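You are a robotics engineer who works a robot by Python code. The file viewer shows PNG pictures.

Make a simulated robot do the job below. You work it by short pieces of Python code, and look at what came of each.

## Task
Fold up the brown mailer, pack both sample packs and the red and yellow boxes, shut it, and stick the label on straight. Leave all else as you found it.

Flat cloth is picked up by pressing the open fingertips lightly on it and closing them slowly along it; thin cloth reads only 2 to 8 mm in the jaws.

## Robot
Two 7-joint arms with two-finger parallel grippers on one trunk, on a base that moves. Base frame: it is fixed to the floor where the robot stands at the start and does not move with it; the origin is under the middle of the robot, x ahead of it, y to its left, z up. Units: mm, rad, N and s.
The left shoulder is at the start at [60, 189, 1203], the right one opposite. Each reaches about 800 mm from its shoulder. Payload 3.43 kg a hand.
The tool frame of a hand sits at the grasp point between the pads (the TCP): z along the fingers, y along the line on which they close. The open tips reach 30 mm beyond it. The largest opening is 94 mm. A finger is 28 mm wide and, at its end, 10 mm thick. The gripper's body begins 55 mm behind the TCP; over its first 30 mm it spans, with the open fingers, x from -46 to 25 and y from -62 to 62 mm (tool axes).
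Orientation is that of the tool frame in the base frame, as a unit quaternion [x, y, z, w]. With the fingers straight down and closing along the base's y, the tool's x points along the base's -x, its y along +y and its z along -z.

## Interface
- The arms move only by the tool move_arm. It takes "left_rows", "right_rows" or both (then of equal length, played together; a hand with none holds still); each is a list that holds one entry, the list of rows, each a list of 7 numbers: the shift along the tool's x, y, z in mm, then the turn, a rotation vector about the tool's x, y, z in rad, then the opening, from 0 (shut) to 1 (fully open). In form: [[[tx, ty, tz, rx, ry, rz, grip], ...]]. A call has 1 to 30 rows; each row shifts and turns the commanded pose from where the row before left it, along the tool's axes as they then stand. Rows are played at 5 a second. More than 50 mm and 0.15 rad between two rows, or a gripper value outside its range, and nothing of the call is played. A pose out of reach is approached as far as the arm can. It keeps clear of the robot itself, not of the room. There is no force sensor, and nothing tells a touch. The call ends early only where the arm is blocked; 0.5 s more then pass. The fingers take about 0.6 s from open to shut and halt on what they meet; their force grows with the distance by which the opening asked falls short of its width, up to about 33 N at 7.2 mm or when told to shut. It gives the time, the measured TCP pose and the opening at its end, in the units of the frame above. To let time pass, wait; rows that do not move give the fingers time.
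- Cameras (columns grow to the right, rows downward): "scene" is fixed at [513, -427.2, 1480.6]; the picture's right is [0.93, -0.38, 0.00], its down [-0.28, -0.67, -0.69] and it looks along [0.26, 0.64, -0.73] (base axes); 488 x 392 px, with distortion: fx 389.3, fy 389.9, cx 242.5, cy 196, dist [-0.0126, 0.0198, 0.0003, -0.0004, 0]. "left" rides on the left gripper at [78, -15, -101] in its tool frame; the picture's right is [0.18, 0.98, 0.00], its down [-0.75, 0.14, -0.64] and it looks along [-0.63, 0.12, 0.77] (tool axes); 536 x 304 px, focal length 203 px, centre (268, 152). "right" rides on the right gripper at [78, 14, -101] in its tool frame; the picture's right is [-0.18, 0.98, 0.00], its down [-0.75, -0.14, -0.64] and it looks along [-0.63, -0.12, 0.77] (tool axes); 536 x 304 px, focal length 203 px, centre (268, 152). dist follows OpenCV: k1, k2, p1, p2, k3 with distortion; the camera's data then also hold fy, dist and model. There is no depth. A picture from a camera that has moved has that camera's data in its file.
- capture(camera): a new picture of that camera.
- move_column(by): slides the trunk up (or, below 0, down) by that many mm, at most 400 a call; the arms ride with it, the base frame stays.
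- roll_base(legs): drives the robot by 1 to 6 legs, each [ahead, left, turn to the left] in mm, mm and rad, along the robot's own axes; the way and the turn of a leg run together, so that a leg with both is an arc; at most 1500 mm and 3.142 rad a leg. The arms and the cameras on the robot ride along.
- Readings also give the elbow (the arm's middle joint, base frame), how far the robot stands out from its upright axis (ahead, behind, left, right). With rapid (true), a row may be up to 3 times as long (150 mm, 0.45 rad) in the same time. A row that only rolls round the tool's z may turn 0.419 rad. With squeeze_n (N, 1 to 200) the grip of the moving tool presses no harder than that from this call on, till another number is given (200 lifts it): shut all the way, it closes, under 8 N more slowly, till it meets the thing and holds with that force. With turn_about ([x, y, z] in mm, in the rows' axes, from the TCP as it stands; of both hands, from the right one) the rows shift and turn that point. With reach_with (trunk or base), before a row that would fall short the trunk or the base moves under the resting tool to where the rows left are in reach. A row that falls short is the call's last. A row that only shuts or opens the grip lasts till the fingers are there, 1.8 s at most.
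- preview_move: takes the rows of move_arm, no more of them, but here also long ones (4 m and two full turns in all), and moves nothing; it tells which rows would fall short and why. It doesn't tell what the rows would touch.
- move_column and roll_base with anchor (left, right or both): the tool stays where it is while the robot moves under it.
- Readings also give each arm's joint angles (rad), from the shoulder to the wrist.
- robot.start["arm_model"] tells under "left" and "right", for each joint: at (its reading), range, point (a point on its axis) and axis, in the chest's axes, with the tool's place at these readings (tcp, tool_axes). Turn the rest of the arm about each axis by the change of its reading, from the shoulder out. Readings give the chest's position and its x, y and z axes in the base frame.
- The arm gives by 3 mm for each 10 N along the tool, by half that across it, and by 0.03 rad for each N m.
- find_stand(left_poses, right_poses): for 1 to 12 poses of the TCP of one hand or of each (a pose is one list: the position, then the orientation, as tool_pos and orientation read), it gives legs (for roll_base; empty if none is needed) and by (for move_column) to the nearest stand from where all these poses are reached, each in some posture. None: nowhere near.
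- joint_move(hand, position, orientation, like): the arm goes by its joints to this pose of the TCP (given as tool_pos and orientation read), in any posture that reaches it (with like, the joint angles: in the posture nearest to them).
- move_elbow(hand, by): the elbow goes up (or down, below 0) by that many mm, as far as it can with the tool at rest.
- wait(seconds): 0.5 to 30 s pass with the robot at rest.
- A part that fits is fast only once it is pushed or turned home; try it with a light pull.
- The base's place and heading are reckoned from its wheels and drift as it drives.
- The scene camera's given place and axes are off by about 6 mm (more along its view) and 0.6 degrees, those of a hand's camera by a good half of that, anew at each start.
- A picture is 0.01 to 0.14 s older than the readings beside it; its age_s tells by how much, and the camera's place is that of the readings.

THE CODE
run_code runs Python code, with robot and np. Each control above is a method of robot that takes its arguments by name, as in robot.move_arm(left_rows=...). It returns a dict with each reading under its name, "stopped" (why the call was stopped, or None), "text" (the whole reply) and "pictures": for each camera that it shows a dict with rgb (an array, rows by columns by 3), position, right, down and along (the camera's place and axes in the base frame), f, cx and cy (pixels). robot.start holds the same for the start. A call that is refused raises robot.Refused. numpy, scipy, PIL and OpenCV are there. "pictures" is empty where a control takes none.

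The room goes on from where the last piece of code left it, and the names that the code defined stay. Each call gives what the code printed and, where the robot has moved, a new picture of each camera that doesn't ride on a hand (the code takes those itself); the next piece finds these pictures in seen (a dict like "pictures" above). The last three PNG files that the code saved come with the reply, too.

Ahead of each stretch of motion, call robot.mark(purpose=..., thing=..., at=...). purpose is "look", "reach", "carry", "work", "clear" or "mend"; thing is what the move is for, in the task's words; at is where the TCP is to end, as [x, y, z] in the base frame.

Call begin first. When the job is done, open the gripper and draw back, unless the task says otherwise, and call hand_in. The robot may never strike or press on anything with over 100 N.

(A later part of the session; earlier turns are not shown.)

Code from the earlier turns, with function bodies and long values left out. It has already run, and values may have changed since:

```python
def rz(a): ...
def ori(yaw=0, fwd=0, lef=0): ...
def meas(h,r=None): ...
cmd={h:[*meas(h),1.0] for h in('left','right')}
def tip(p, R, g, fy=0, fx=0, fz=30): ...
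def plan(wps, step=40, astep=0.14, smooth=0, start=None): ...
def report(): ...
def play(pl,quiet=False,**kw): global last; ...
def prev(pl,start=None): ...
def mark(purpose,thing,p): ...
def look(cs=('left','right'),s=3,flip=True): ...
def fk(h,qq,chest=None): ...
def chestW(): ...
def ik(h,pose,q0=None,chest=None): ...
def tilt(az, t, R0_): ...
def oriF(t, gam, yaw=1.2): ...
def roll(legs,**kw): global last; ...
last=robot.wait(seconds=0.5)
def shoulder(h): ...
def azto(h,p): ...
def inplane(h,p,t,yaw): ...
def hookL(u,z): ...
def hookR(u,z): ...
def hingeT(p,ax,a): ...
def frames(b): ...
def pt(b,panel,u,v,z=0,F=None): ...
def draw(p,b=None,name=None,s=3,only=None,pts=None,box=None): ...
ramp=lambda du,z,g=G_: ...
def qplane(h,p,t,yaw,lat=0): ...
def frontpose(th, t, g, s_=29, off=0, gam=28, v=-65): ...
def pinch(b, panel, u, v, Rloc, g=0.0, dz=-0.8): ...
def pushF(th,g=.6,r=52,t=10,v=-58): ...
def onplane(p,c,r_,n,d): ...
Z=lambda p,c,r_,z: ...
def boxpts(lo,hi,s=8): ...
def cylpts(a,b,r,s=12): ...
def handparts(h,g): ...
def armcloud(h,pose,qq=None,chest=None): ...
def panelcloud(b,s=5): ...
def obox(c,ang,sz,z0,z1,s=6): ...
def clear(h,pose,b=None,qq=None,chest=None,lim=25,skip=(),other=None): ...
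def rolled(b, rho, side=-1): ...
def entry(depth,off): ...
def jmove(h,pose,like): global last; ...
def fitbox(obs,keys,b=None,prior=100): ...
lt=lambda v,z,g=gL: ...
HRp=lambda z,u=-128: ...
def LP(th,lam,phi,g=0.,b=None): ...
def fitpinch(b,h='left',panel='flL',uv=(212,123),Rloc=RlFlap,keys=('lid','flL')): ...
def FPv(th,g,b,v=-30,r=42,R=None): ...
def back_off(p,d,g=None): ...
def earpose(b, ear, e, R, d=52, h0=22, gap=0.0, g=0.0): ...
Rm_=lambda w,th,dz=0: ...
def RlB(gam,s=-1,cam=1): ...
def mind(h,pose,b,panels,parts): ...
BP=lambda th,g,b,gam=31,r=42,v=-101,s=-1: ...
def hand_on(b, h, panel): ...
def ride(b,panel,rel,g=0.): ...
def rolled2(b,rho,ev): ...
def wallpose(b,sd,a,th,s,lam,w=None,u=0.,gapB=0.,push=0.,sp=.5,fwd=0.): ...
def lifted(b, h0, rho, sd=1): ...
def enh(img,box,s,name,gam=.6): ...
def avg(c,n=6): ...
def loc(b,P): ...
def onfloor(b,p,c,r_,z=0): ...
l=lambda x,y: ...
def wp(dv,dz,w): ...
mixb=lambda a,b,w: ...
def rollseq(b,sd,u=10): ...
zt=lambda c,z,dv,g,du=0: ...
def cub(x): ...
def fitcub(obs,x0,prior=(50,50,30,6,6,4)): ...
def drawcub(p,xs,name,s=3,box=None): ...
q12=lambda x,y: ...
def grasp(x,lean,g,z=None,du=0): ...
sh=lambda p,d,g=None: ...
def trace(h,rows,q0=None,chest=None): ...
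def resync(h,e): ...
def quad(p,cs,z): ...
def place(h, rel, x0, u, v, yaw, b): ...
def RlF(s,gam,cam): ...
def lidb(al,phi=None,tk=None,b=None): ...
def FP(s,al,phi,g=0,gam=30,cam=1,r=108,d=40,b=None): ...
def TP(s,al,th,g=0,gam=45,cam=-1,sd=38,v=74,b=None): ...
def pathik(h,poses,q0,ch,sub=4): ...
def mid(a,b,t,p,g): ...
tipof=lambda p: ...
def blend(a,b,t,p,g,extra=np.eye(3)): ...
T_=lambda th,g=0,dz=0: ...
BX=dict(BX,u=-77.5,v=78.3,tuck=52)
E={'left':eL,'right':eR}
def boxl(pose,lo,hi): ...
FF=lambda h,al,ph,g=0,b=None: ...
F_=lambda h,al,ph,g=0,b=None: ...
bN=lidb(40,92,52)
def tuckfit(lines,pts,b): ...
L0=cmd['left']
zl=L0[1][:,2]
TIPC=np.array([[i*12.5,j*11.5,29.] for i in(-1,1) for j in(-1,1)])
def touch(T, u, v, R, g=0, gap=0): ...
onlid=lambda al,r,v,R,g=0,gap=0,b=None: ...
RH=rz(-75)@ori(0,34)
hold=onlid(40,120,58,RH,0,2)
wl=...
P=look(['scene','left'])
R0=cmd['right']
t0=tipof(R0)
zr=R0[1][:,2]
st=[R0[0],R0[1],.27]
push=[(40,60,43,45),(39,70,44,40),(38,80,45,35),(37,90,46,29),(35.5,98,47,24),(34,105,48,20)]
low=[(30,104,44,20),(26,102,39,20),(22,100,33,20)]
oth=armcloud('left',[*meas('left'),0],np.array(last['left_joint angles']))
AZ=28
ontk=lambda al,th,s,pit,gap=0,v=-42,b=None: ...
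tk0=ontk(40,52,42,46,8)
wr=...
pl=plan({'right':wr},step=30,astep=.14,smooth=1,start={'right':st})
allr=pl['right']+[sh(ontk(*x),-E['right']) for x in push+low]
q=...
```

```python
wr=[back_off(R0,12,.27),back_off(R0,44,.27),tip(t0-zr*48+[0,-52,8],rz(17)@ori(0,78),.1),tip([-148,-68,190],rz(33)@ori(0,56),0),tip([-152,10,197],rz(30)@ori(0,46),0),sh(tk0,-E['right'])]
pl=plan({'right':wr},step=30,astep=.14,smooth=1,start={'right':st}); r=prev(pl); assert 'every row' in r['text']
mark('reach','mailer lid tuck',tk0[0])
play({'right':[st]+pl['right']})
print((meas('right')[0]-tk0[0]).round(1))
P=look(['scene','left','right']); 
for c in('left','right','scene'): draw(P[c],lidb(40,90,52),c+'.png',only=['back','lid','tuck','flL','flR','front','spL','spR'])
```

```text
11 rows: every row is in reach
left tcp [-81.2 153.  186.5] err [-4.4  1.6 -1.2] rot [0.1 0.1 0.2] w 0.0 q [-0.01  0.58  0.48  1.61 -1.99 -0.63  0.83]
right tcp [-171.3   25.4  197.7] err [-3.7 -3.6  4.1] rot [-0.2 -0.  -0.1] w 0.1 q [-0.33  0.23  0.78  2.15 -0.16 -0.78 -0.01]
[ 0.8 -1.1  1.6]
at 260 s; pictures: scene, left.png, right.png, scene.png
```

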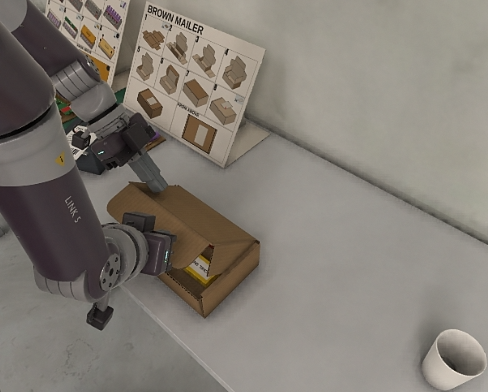

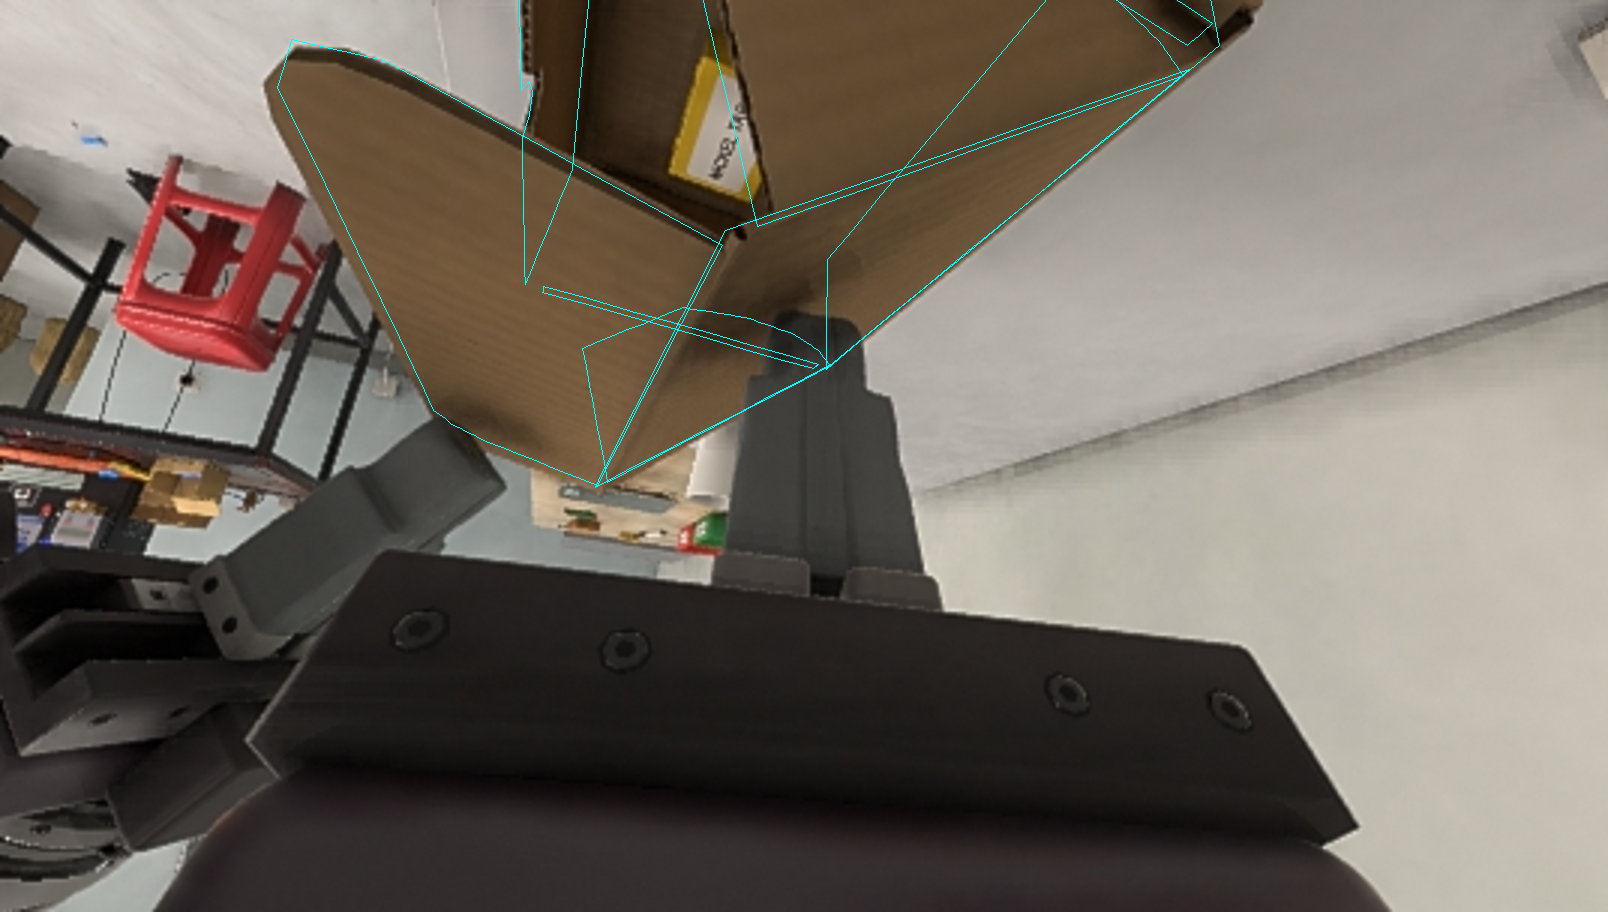

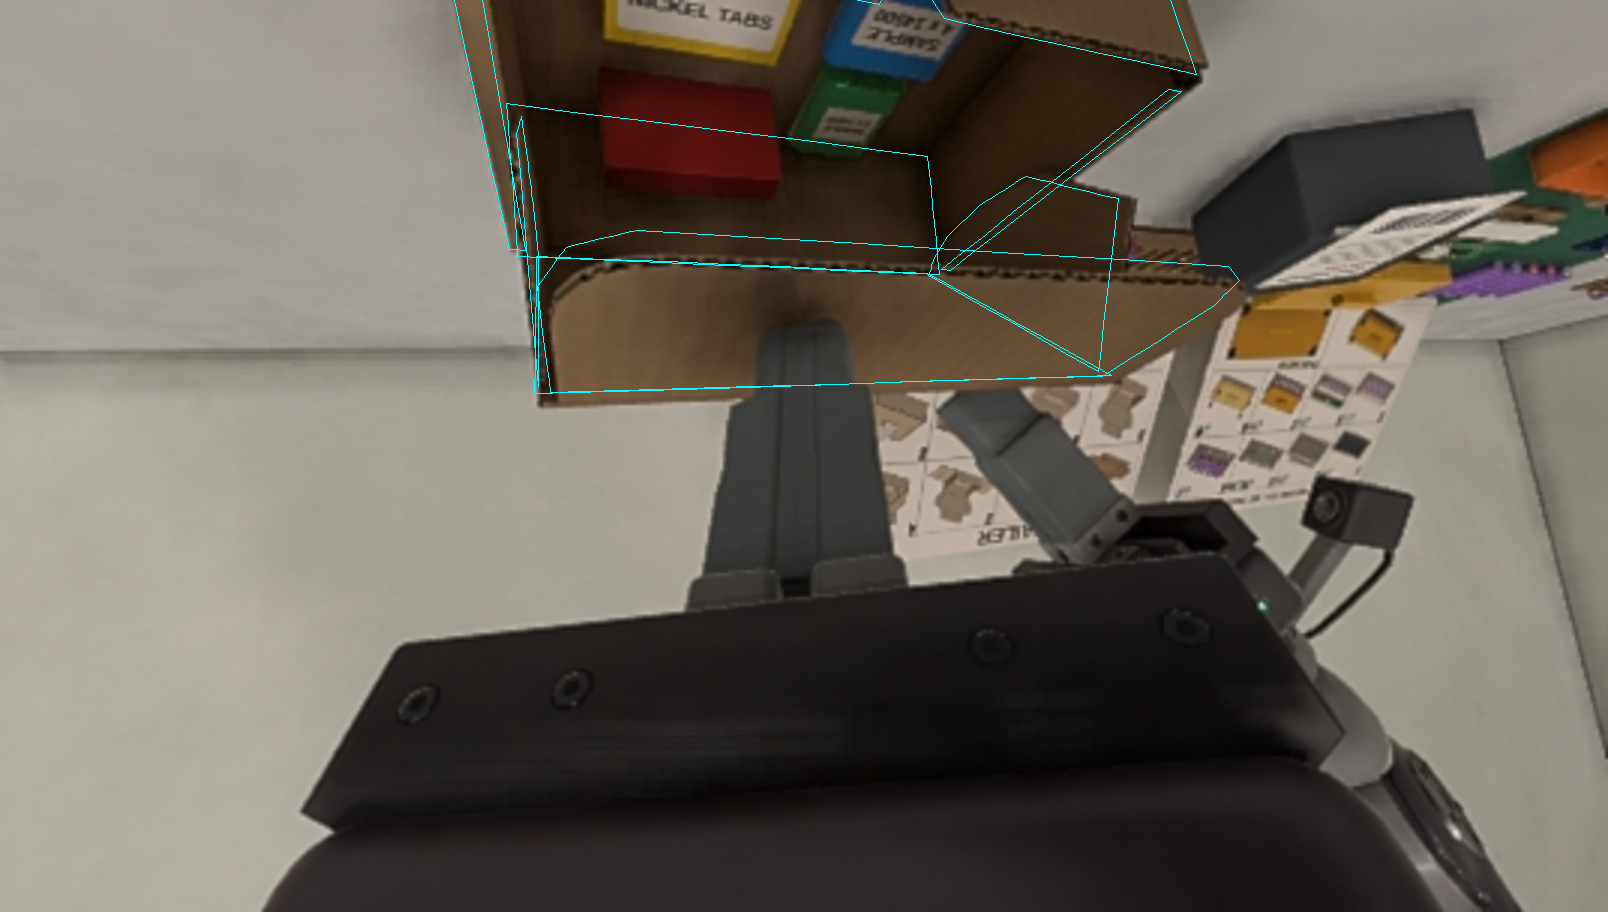

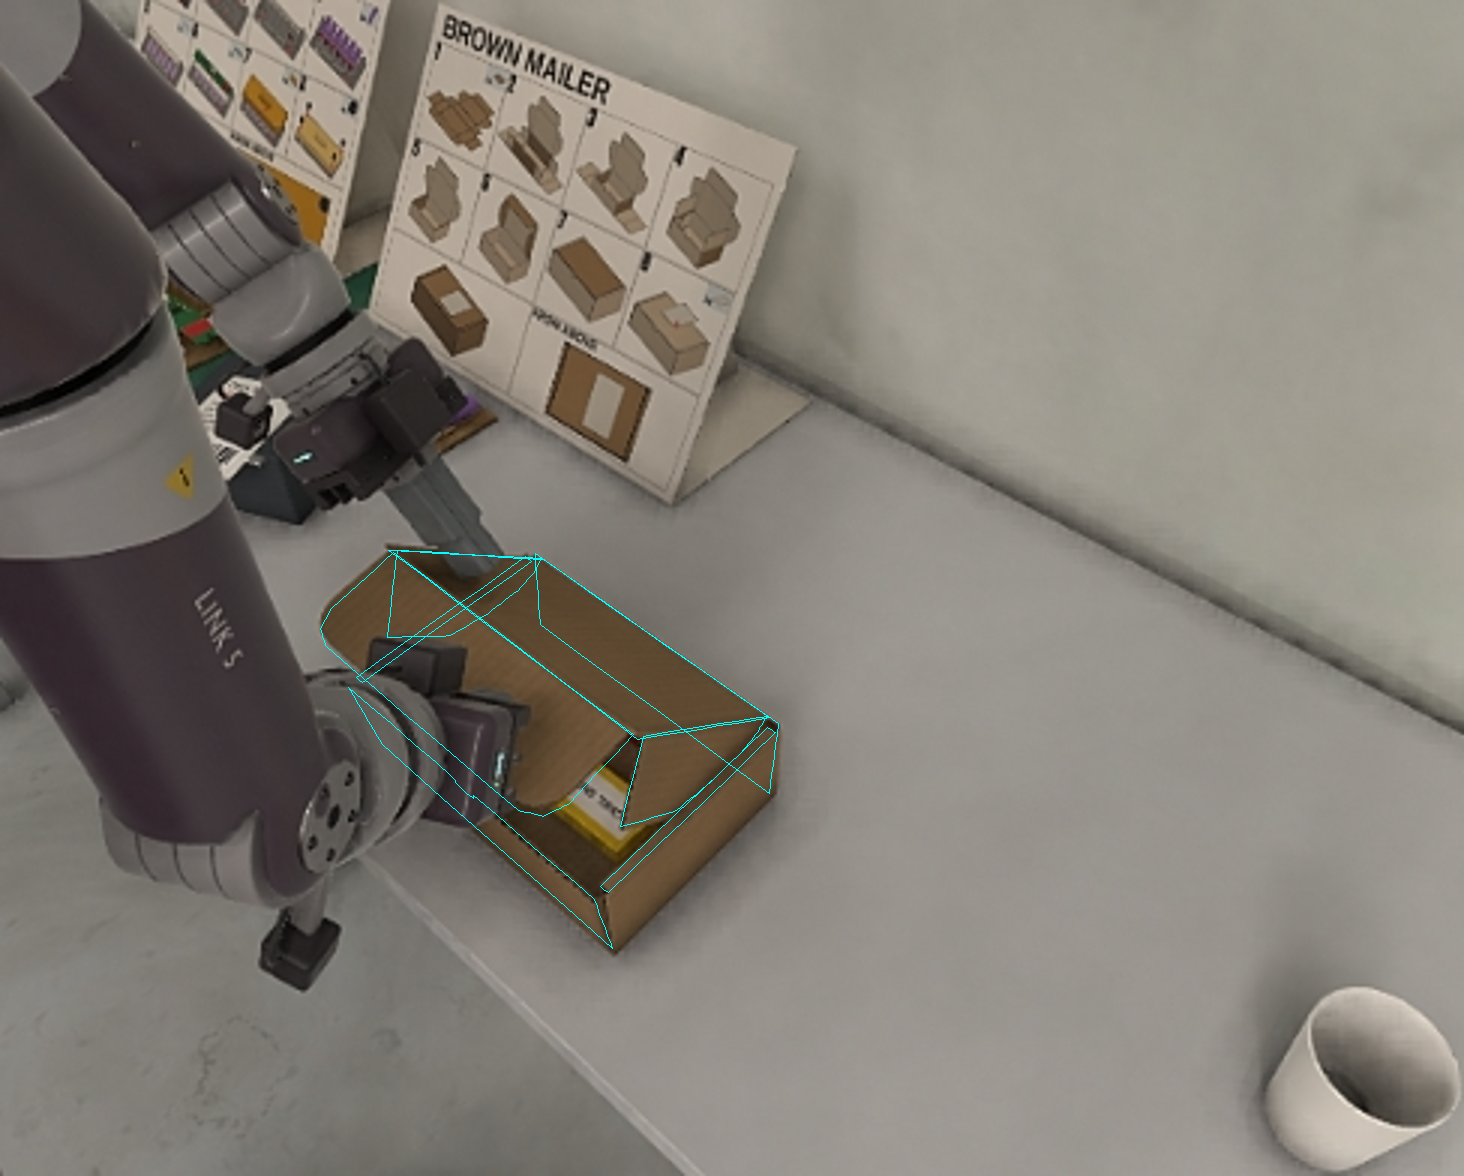

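```python
E['right']=meas('right')[0]-cmd['right'][0]; E['right']=.5*(E['right']+np.array([-4.5,-2.5,2.5]))
HL=lambda al,gap=0,b=None: sh(onlid(al,120,58,RH,0,gap,b),-E['left'])
pl=plan({'left':[HL(x[0],1.5) for x in push],'right':[sh(ontk(*x),-E['right']) for x in push]},step=13,astep=.1); r=prev(pl); assert 'every row' in r['text']
mark('work','mailer lid tuck',ontk(*low[-1])[0])
play(pl)
print((meas('right')[0]-ontk(*push[-1])[0]).round(1))
P=look(['scene','left','right']); 
for c in('left','right','scene'): draw(P[c],lidb(34,90,105),c+'.png',only=['back','lid','tuck','flL','flR','front','spL','spR'])
```

```text
6 rows: every row is in reach
left tcp [-89.1 153.1 175.9] err [-2.8  1.9 -2.4] rot [0.2 0.1 0.2] w 0.0 q [-0.01  0.57  0.52  1.62 -1.94 -0.61  0.76]
right tcp [-164.2   22.8  121.3] err [-3.8 -3.3  3.2] rot [ 0.  -0.3  0.2] w 0.1 q [-0.24  0.66  1.15  1.7  -0.23 -1.59 -0.09]
[ 0.3 -0.3 -0.1]
at 262 s; pictures: scene, left.png, right.png, scene.png
```

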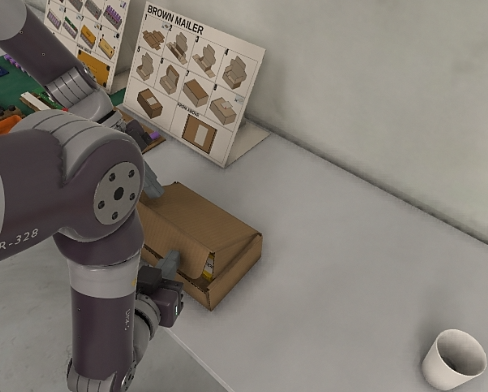

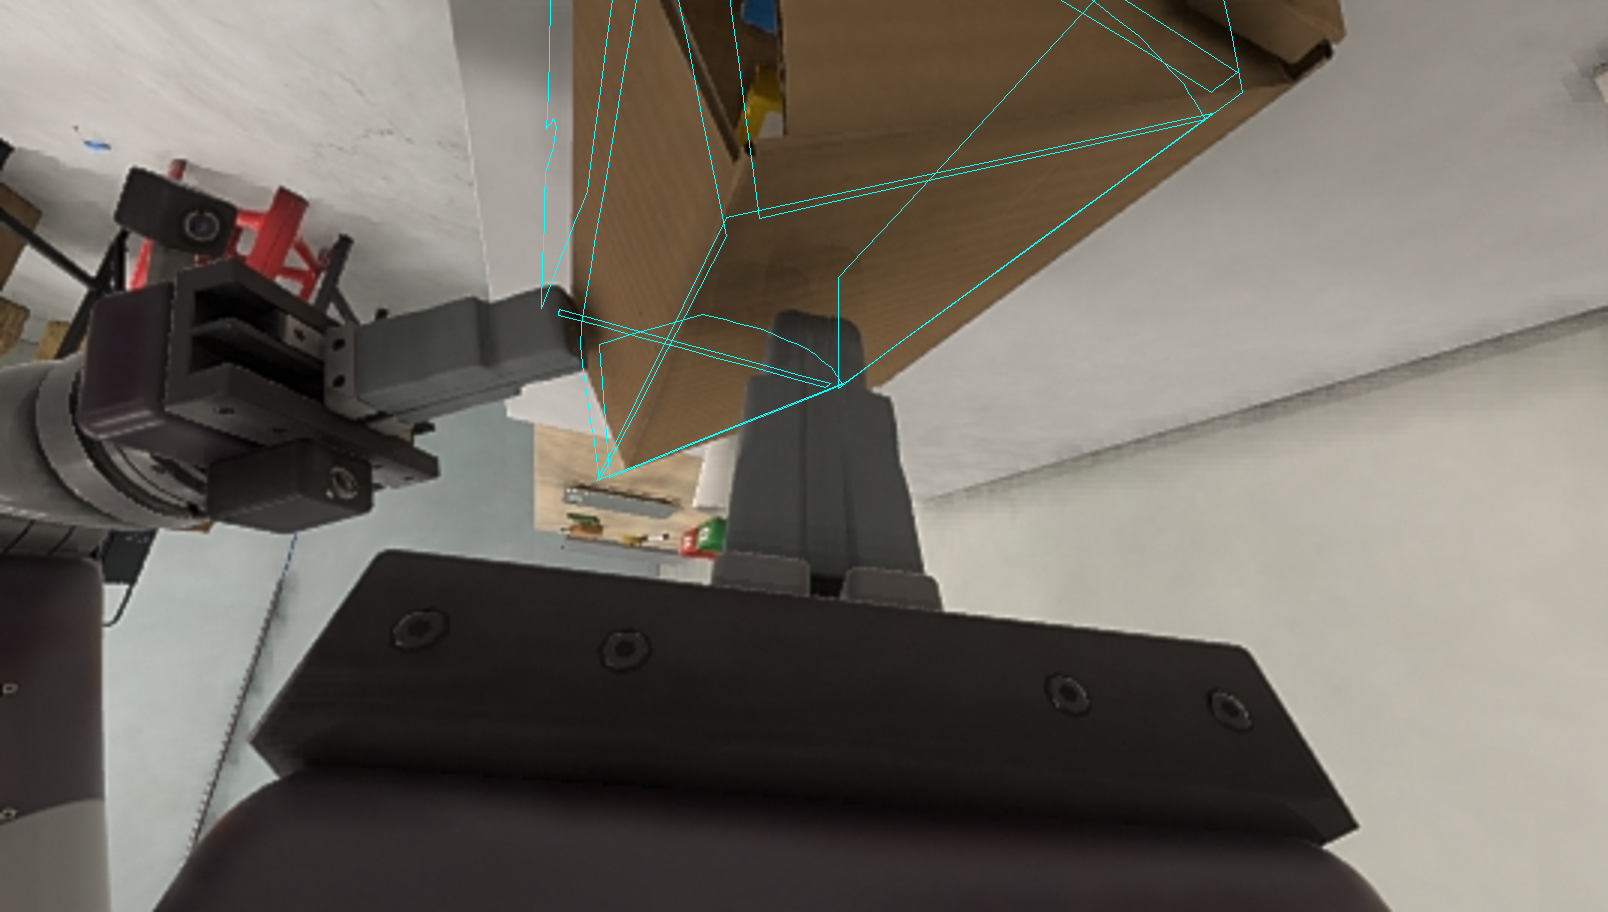

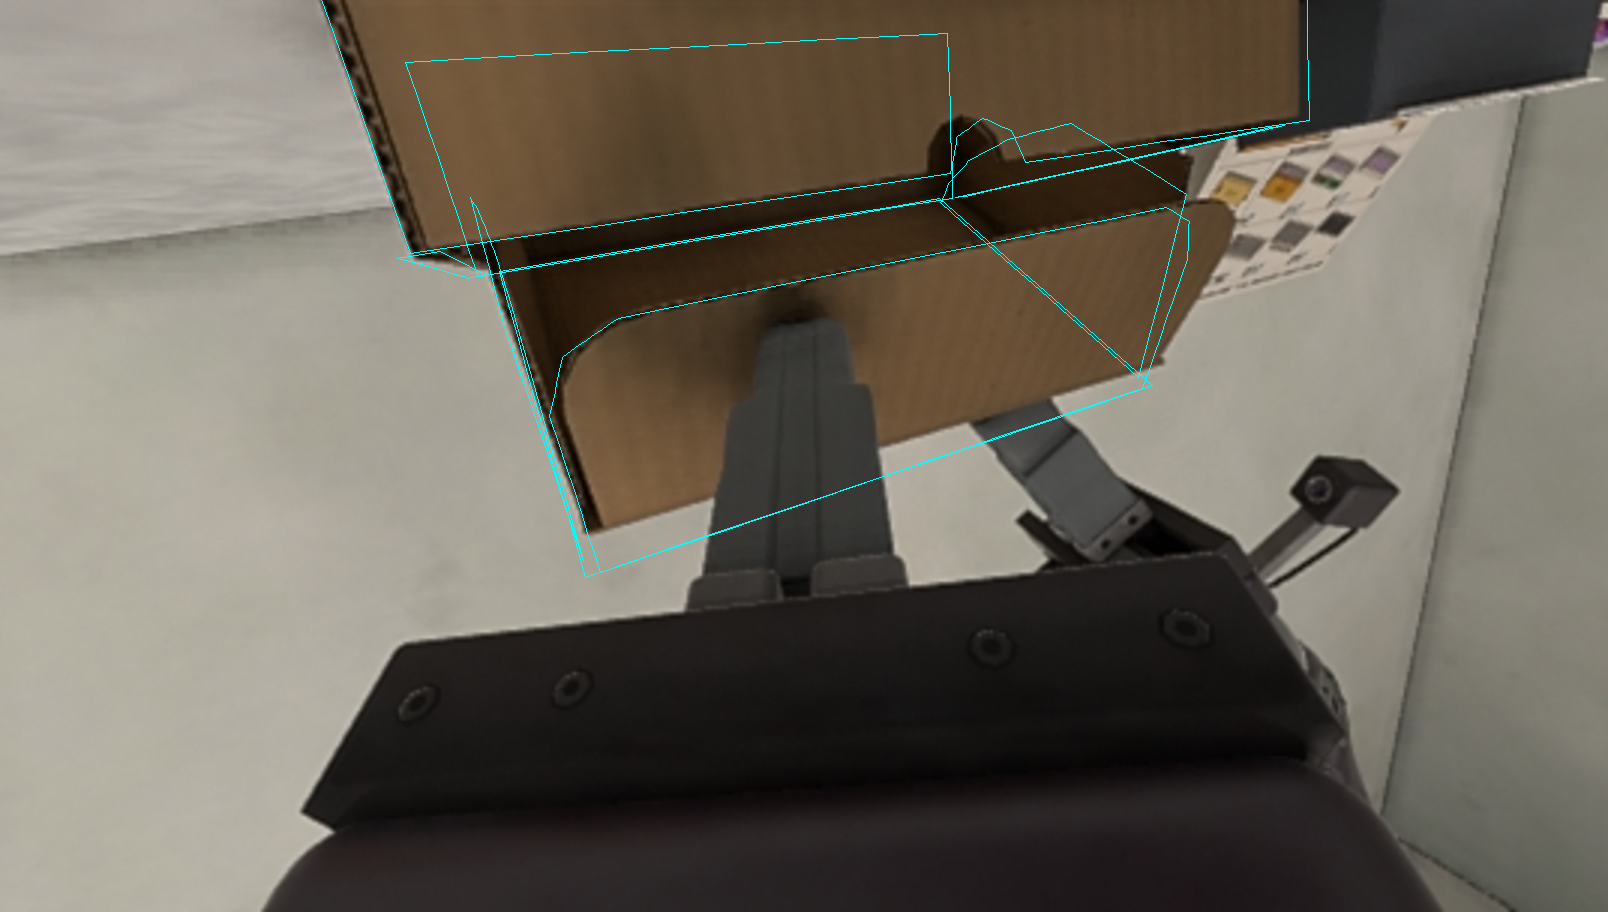

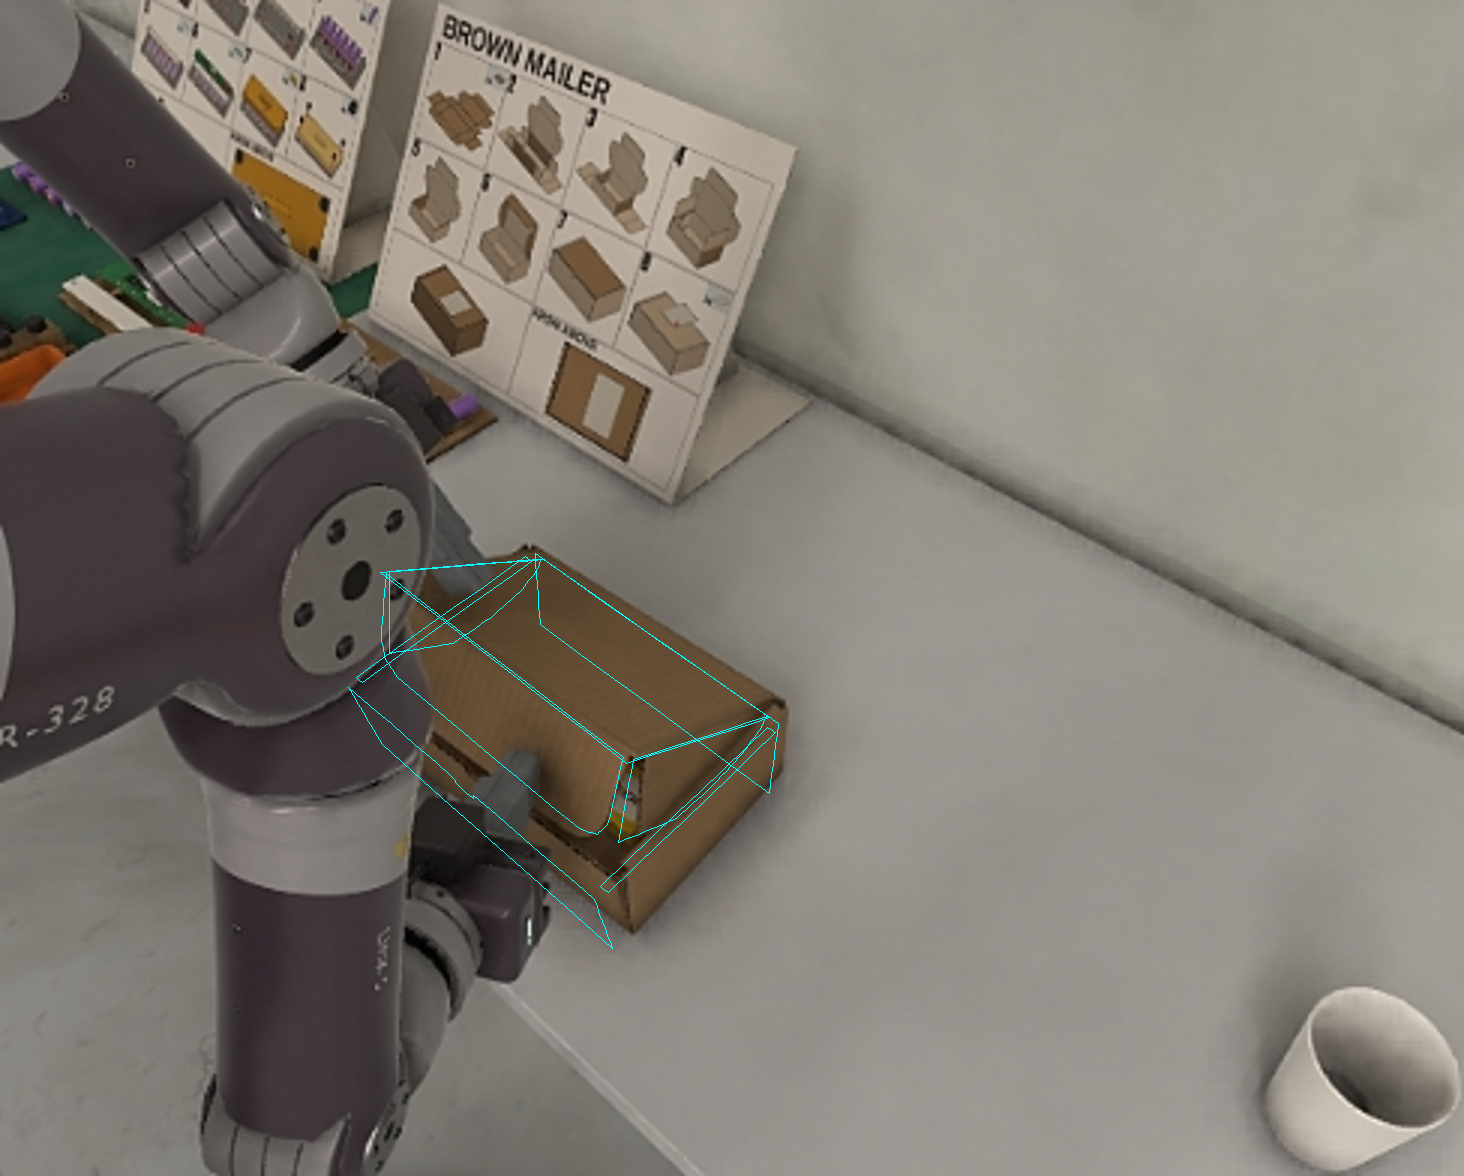

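```python
p,l,s=P['right'],P['left'],P['scene']
obs=[(p,'front',-149,-115,415,250),(p,'front',-149,115,1300,120),(p,'front',-149,-10.5,930,172),(p,'front',-149,10.5,1005,160),(p,'lid',297,-107,589,530),(p,'lid',297,107,1161,362),(p,'tuck',366,-84,628,317),(p,'tuck',366,84,1205,203),
(l,'lid',297,107,742,150),(l,'lid',297,-107,625,466),(l,'back',148.5,115,1318,52),(l,'flL',291,107,785,137),
(s,'bot',-75.8,-118,630,927),(s,'back',148.5,-115,779,701),(s,'back',148.5,115,531,548),(s,'lid',297,-107,638,759)]
b2=fitbox(obs,['u','v','yaw','lid','tuck','back','front'],lidb(32,90,90),prior=[100,100,100,100,100,4,3])
print('alpha',180-b2['back']-b2['lid'])
for c in('left','right','scene'): draw(P[c],b2,c+'.png',only=['back','lid','tuck','flL','flR','front','spL','spR'])
def inbox(b,x): return (np.linalg.inv(frames(b)['bot'])@[*x,1])[:3]
print('tuck tip',inbox(b2,pt(b2,'tuck',366,0,-.8)).round(1),'front top',inbox(b2,pt(b2,'front',-149,30)).round(1))
for h,k in(('left','lid'),('right','tuck')):
    ps=meas(h); T=np.linalg.inv(frames(b2)[k]); c=np.c_[ps[0]+TIPC@ps[1].T,np.ones(4)]@T.T; print(h,c[:,:3].round(1).tolist())
```

```text
{'u': -64.4, 'v': 85.5, 'yaw': 3.8, 'lid': 65.2, 'tuck': 85.5, 'back': 85.1, 'front': 80.2} res px [ 6.1  1.2  2.8 -0.6  0.3  1.6  0.6  1.6 -0.8 -2.4 -0.4 -1.1 -0.4 -2.5  4.5 -2.7  0.3  0.6  2.5 -0.2 -2.6  3.6 -2.5  6.2  2.1 -0.5  1.5 -2.2 -0.6
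 -1.9  0.9 -2. ]
alpha 29.67349368562924
tuck tip [-85.8   0.   88. ] front top [-87.5  30.   71.5]
left [[285.6, 40.8, -23.0], [266.0, 45.4, -34.1], [282.3, 61.2, -8.8], [262.7, 65.7, -20.0]]
right [[328.1, -53.4, -7.7], [333.5, -32.5, -15.6], [351.9, -56.9, -0.9], [357.3, -36.0, -8.8]]
at 262 s; pictures: left.png, right.png, scene.png
```

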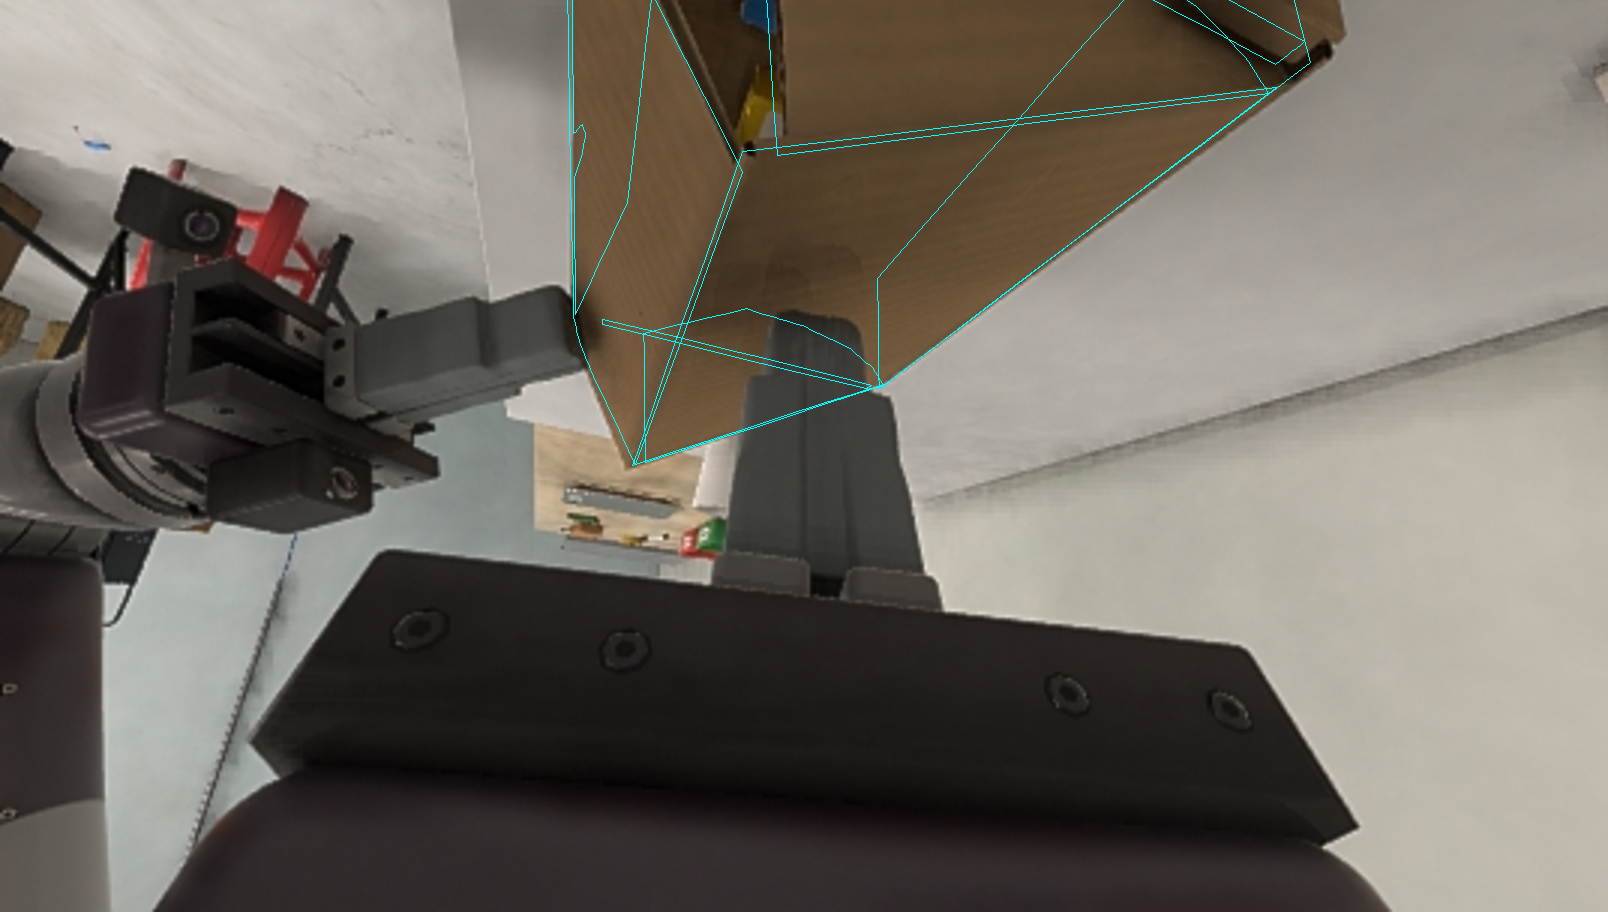

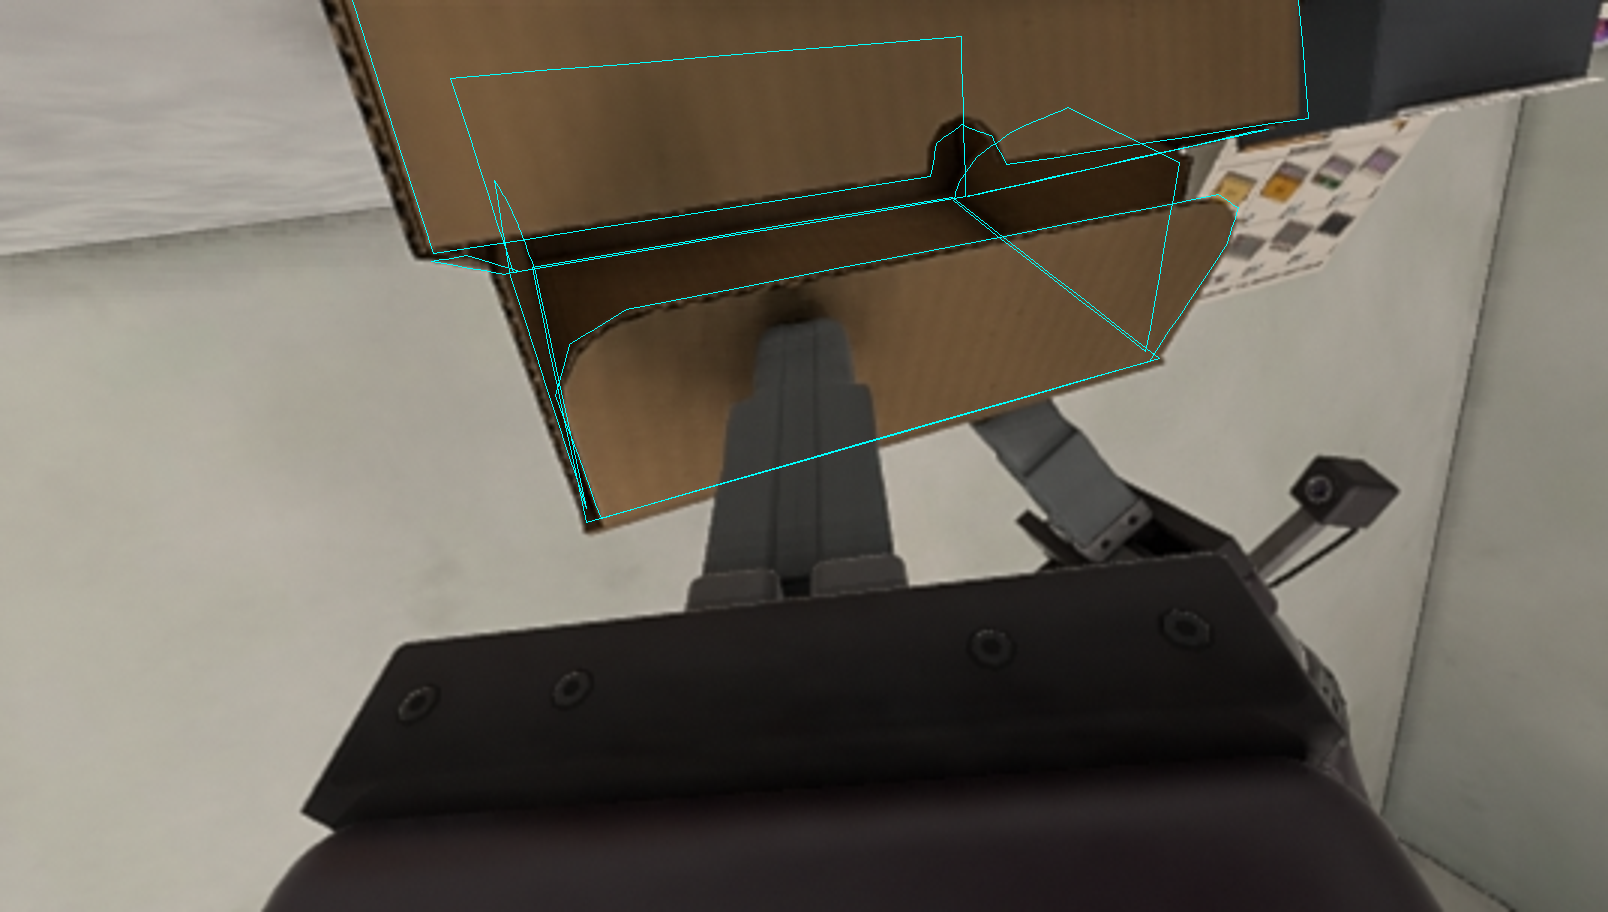

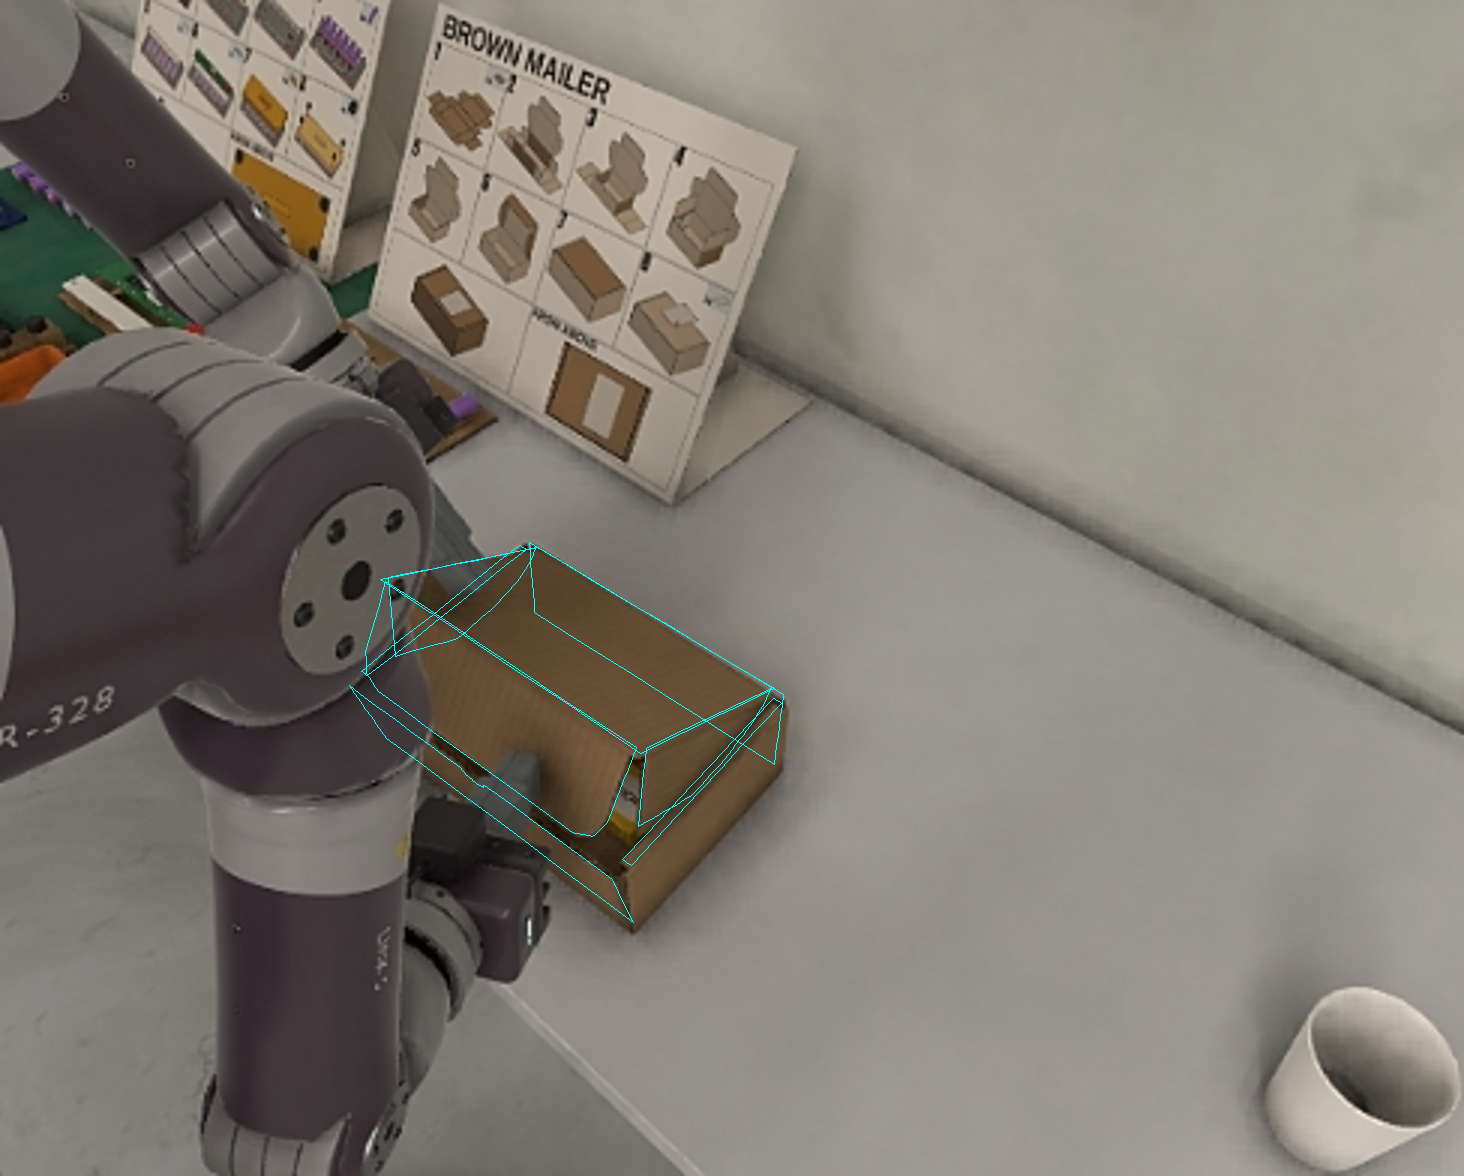

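```python
b2=dict(b2,front=81.5); BX=dict(b2)
RB=rz(-86)@ori(0,28)
def backstop(gap,v=-34,z=50,b=None):
    b=b or BX; T=frames(b)['bot']; hu=inbox(b,pt(b,'back',148.5,0,-2.4))[0]
    return tip((T@[hu+16.5+gap,v,z,1])[:3],RB,0)
L0=cmd['left']; t0=tipof(L0); bs=backstop(0)
print(tipof(bs).round())
wl=[blend(L0,bs,.1,t0+[16,-4,6],0),blend(L0,bs,.9,tipof(backstop(12,-10,112))-E['left'],0),sh(backstop(13,-30,62),-E['left']),sh(backstop(6),-E['left']),sh(backstop(.5),-E['left'])]
pl=plan({'left':wl},step=28,astep=.14,smooth=1); r=prev(pl)
q=np.array(last['left_joint angles']); oth=armcloud('right',[*meas('right'),0],np.array(last['right_joint angles']))
for p in pl['left']:
    q,e=ik('left',p,q); print(tipof(p).round(),q.round(2),round(e,1),clear('left',sh(p,E['left']),BX,q,lim=22,skip=('green','red','blue','yellow'),other=oth))
```

```text
[38. 58. 50.]
8 rows: every row is in reach
[-57. 127. 154.] [-0.03  0.68  0.42  1.52 -2.08 -0.65  0.92] 0.0 finger-lid 20
[-33. 117. 147.] [-0.06  0.79  0.35  1.41 -2.18 -0.68  1.03] 0.0 
[ -9. 107. 137.] [-0.08  0.9   0.28  1.29 -2.28 -0.72  1.14] 0.0 
[ 15.  97. 128.] [-0.1   1.03  0.21  1.14 -2.38 -0.78  1.25] 0.0 
[ 36.  86. 115.] [-0.12  1.18  0.13  0.98 -2.46 -0.85  1.34] 0.0 
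[53. 75. 98.] [-0.14  1.35  0.04  0.8  -2.52 -0.93  1.42] 0.0 
[54. 65. 72.] [-0.16  1.45  0.02  0.71 -2.54 -0.94  1.44] 0.0 finger-back 16, finger-lid 16
[42. 57. 52.] [-0.18  1.45  0.05  0.74 -2.51 -0.88  1.41] 0.0 finger-back 3, finger-lid 3, body-lid 15
at 262 s; pictures: scene
```

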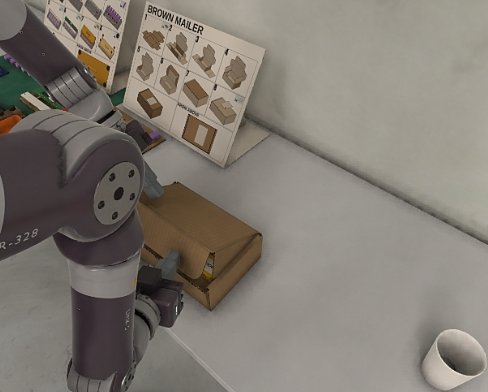

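```python
mark('reach','mailer back wall',bs[0])
play(pl)
E['left']=meas('left')[0]-cmd['left'][0]; print((meas('left')[0]-bs[0]).round(1))
P=look(['scene','left','right']); 
for c in('left','right','scene'): draw(P[c],BX,c+'.png',only=['back','lid','tuck','flL','flR','front','spL','spR'])
```

```text
left tcp [36.7 70.8 75.2] err [-4.5 -0.1 -2.9] rot [ 0.2 -0.1  0.1] w 0.0 q [-0.18  1.41  0.07  0.8  -2.49 -0.84  1.38]
right tcp [-164.4   23.7  122. ] err [-4.  -2.4  3.9] rot [-0.1 -0.2  0.4] w 0.1 q [-0.24  0.66  1.15  1.7  -0.23 -1.59 -0.09]
[ 0.1 -1.4 -1.3]
at 264 s; pictures: scene, left.png, right.png, scene.png
```

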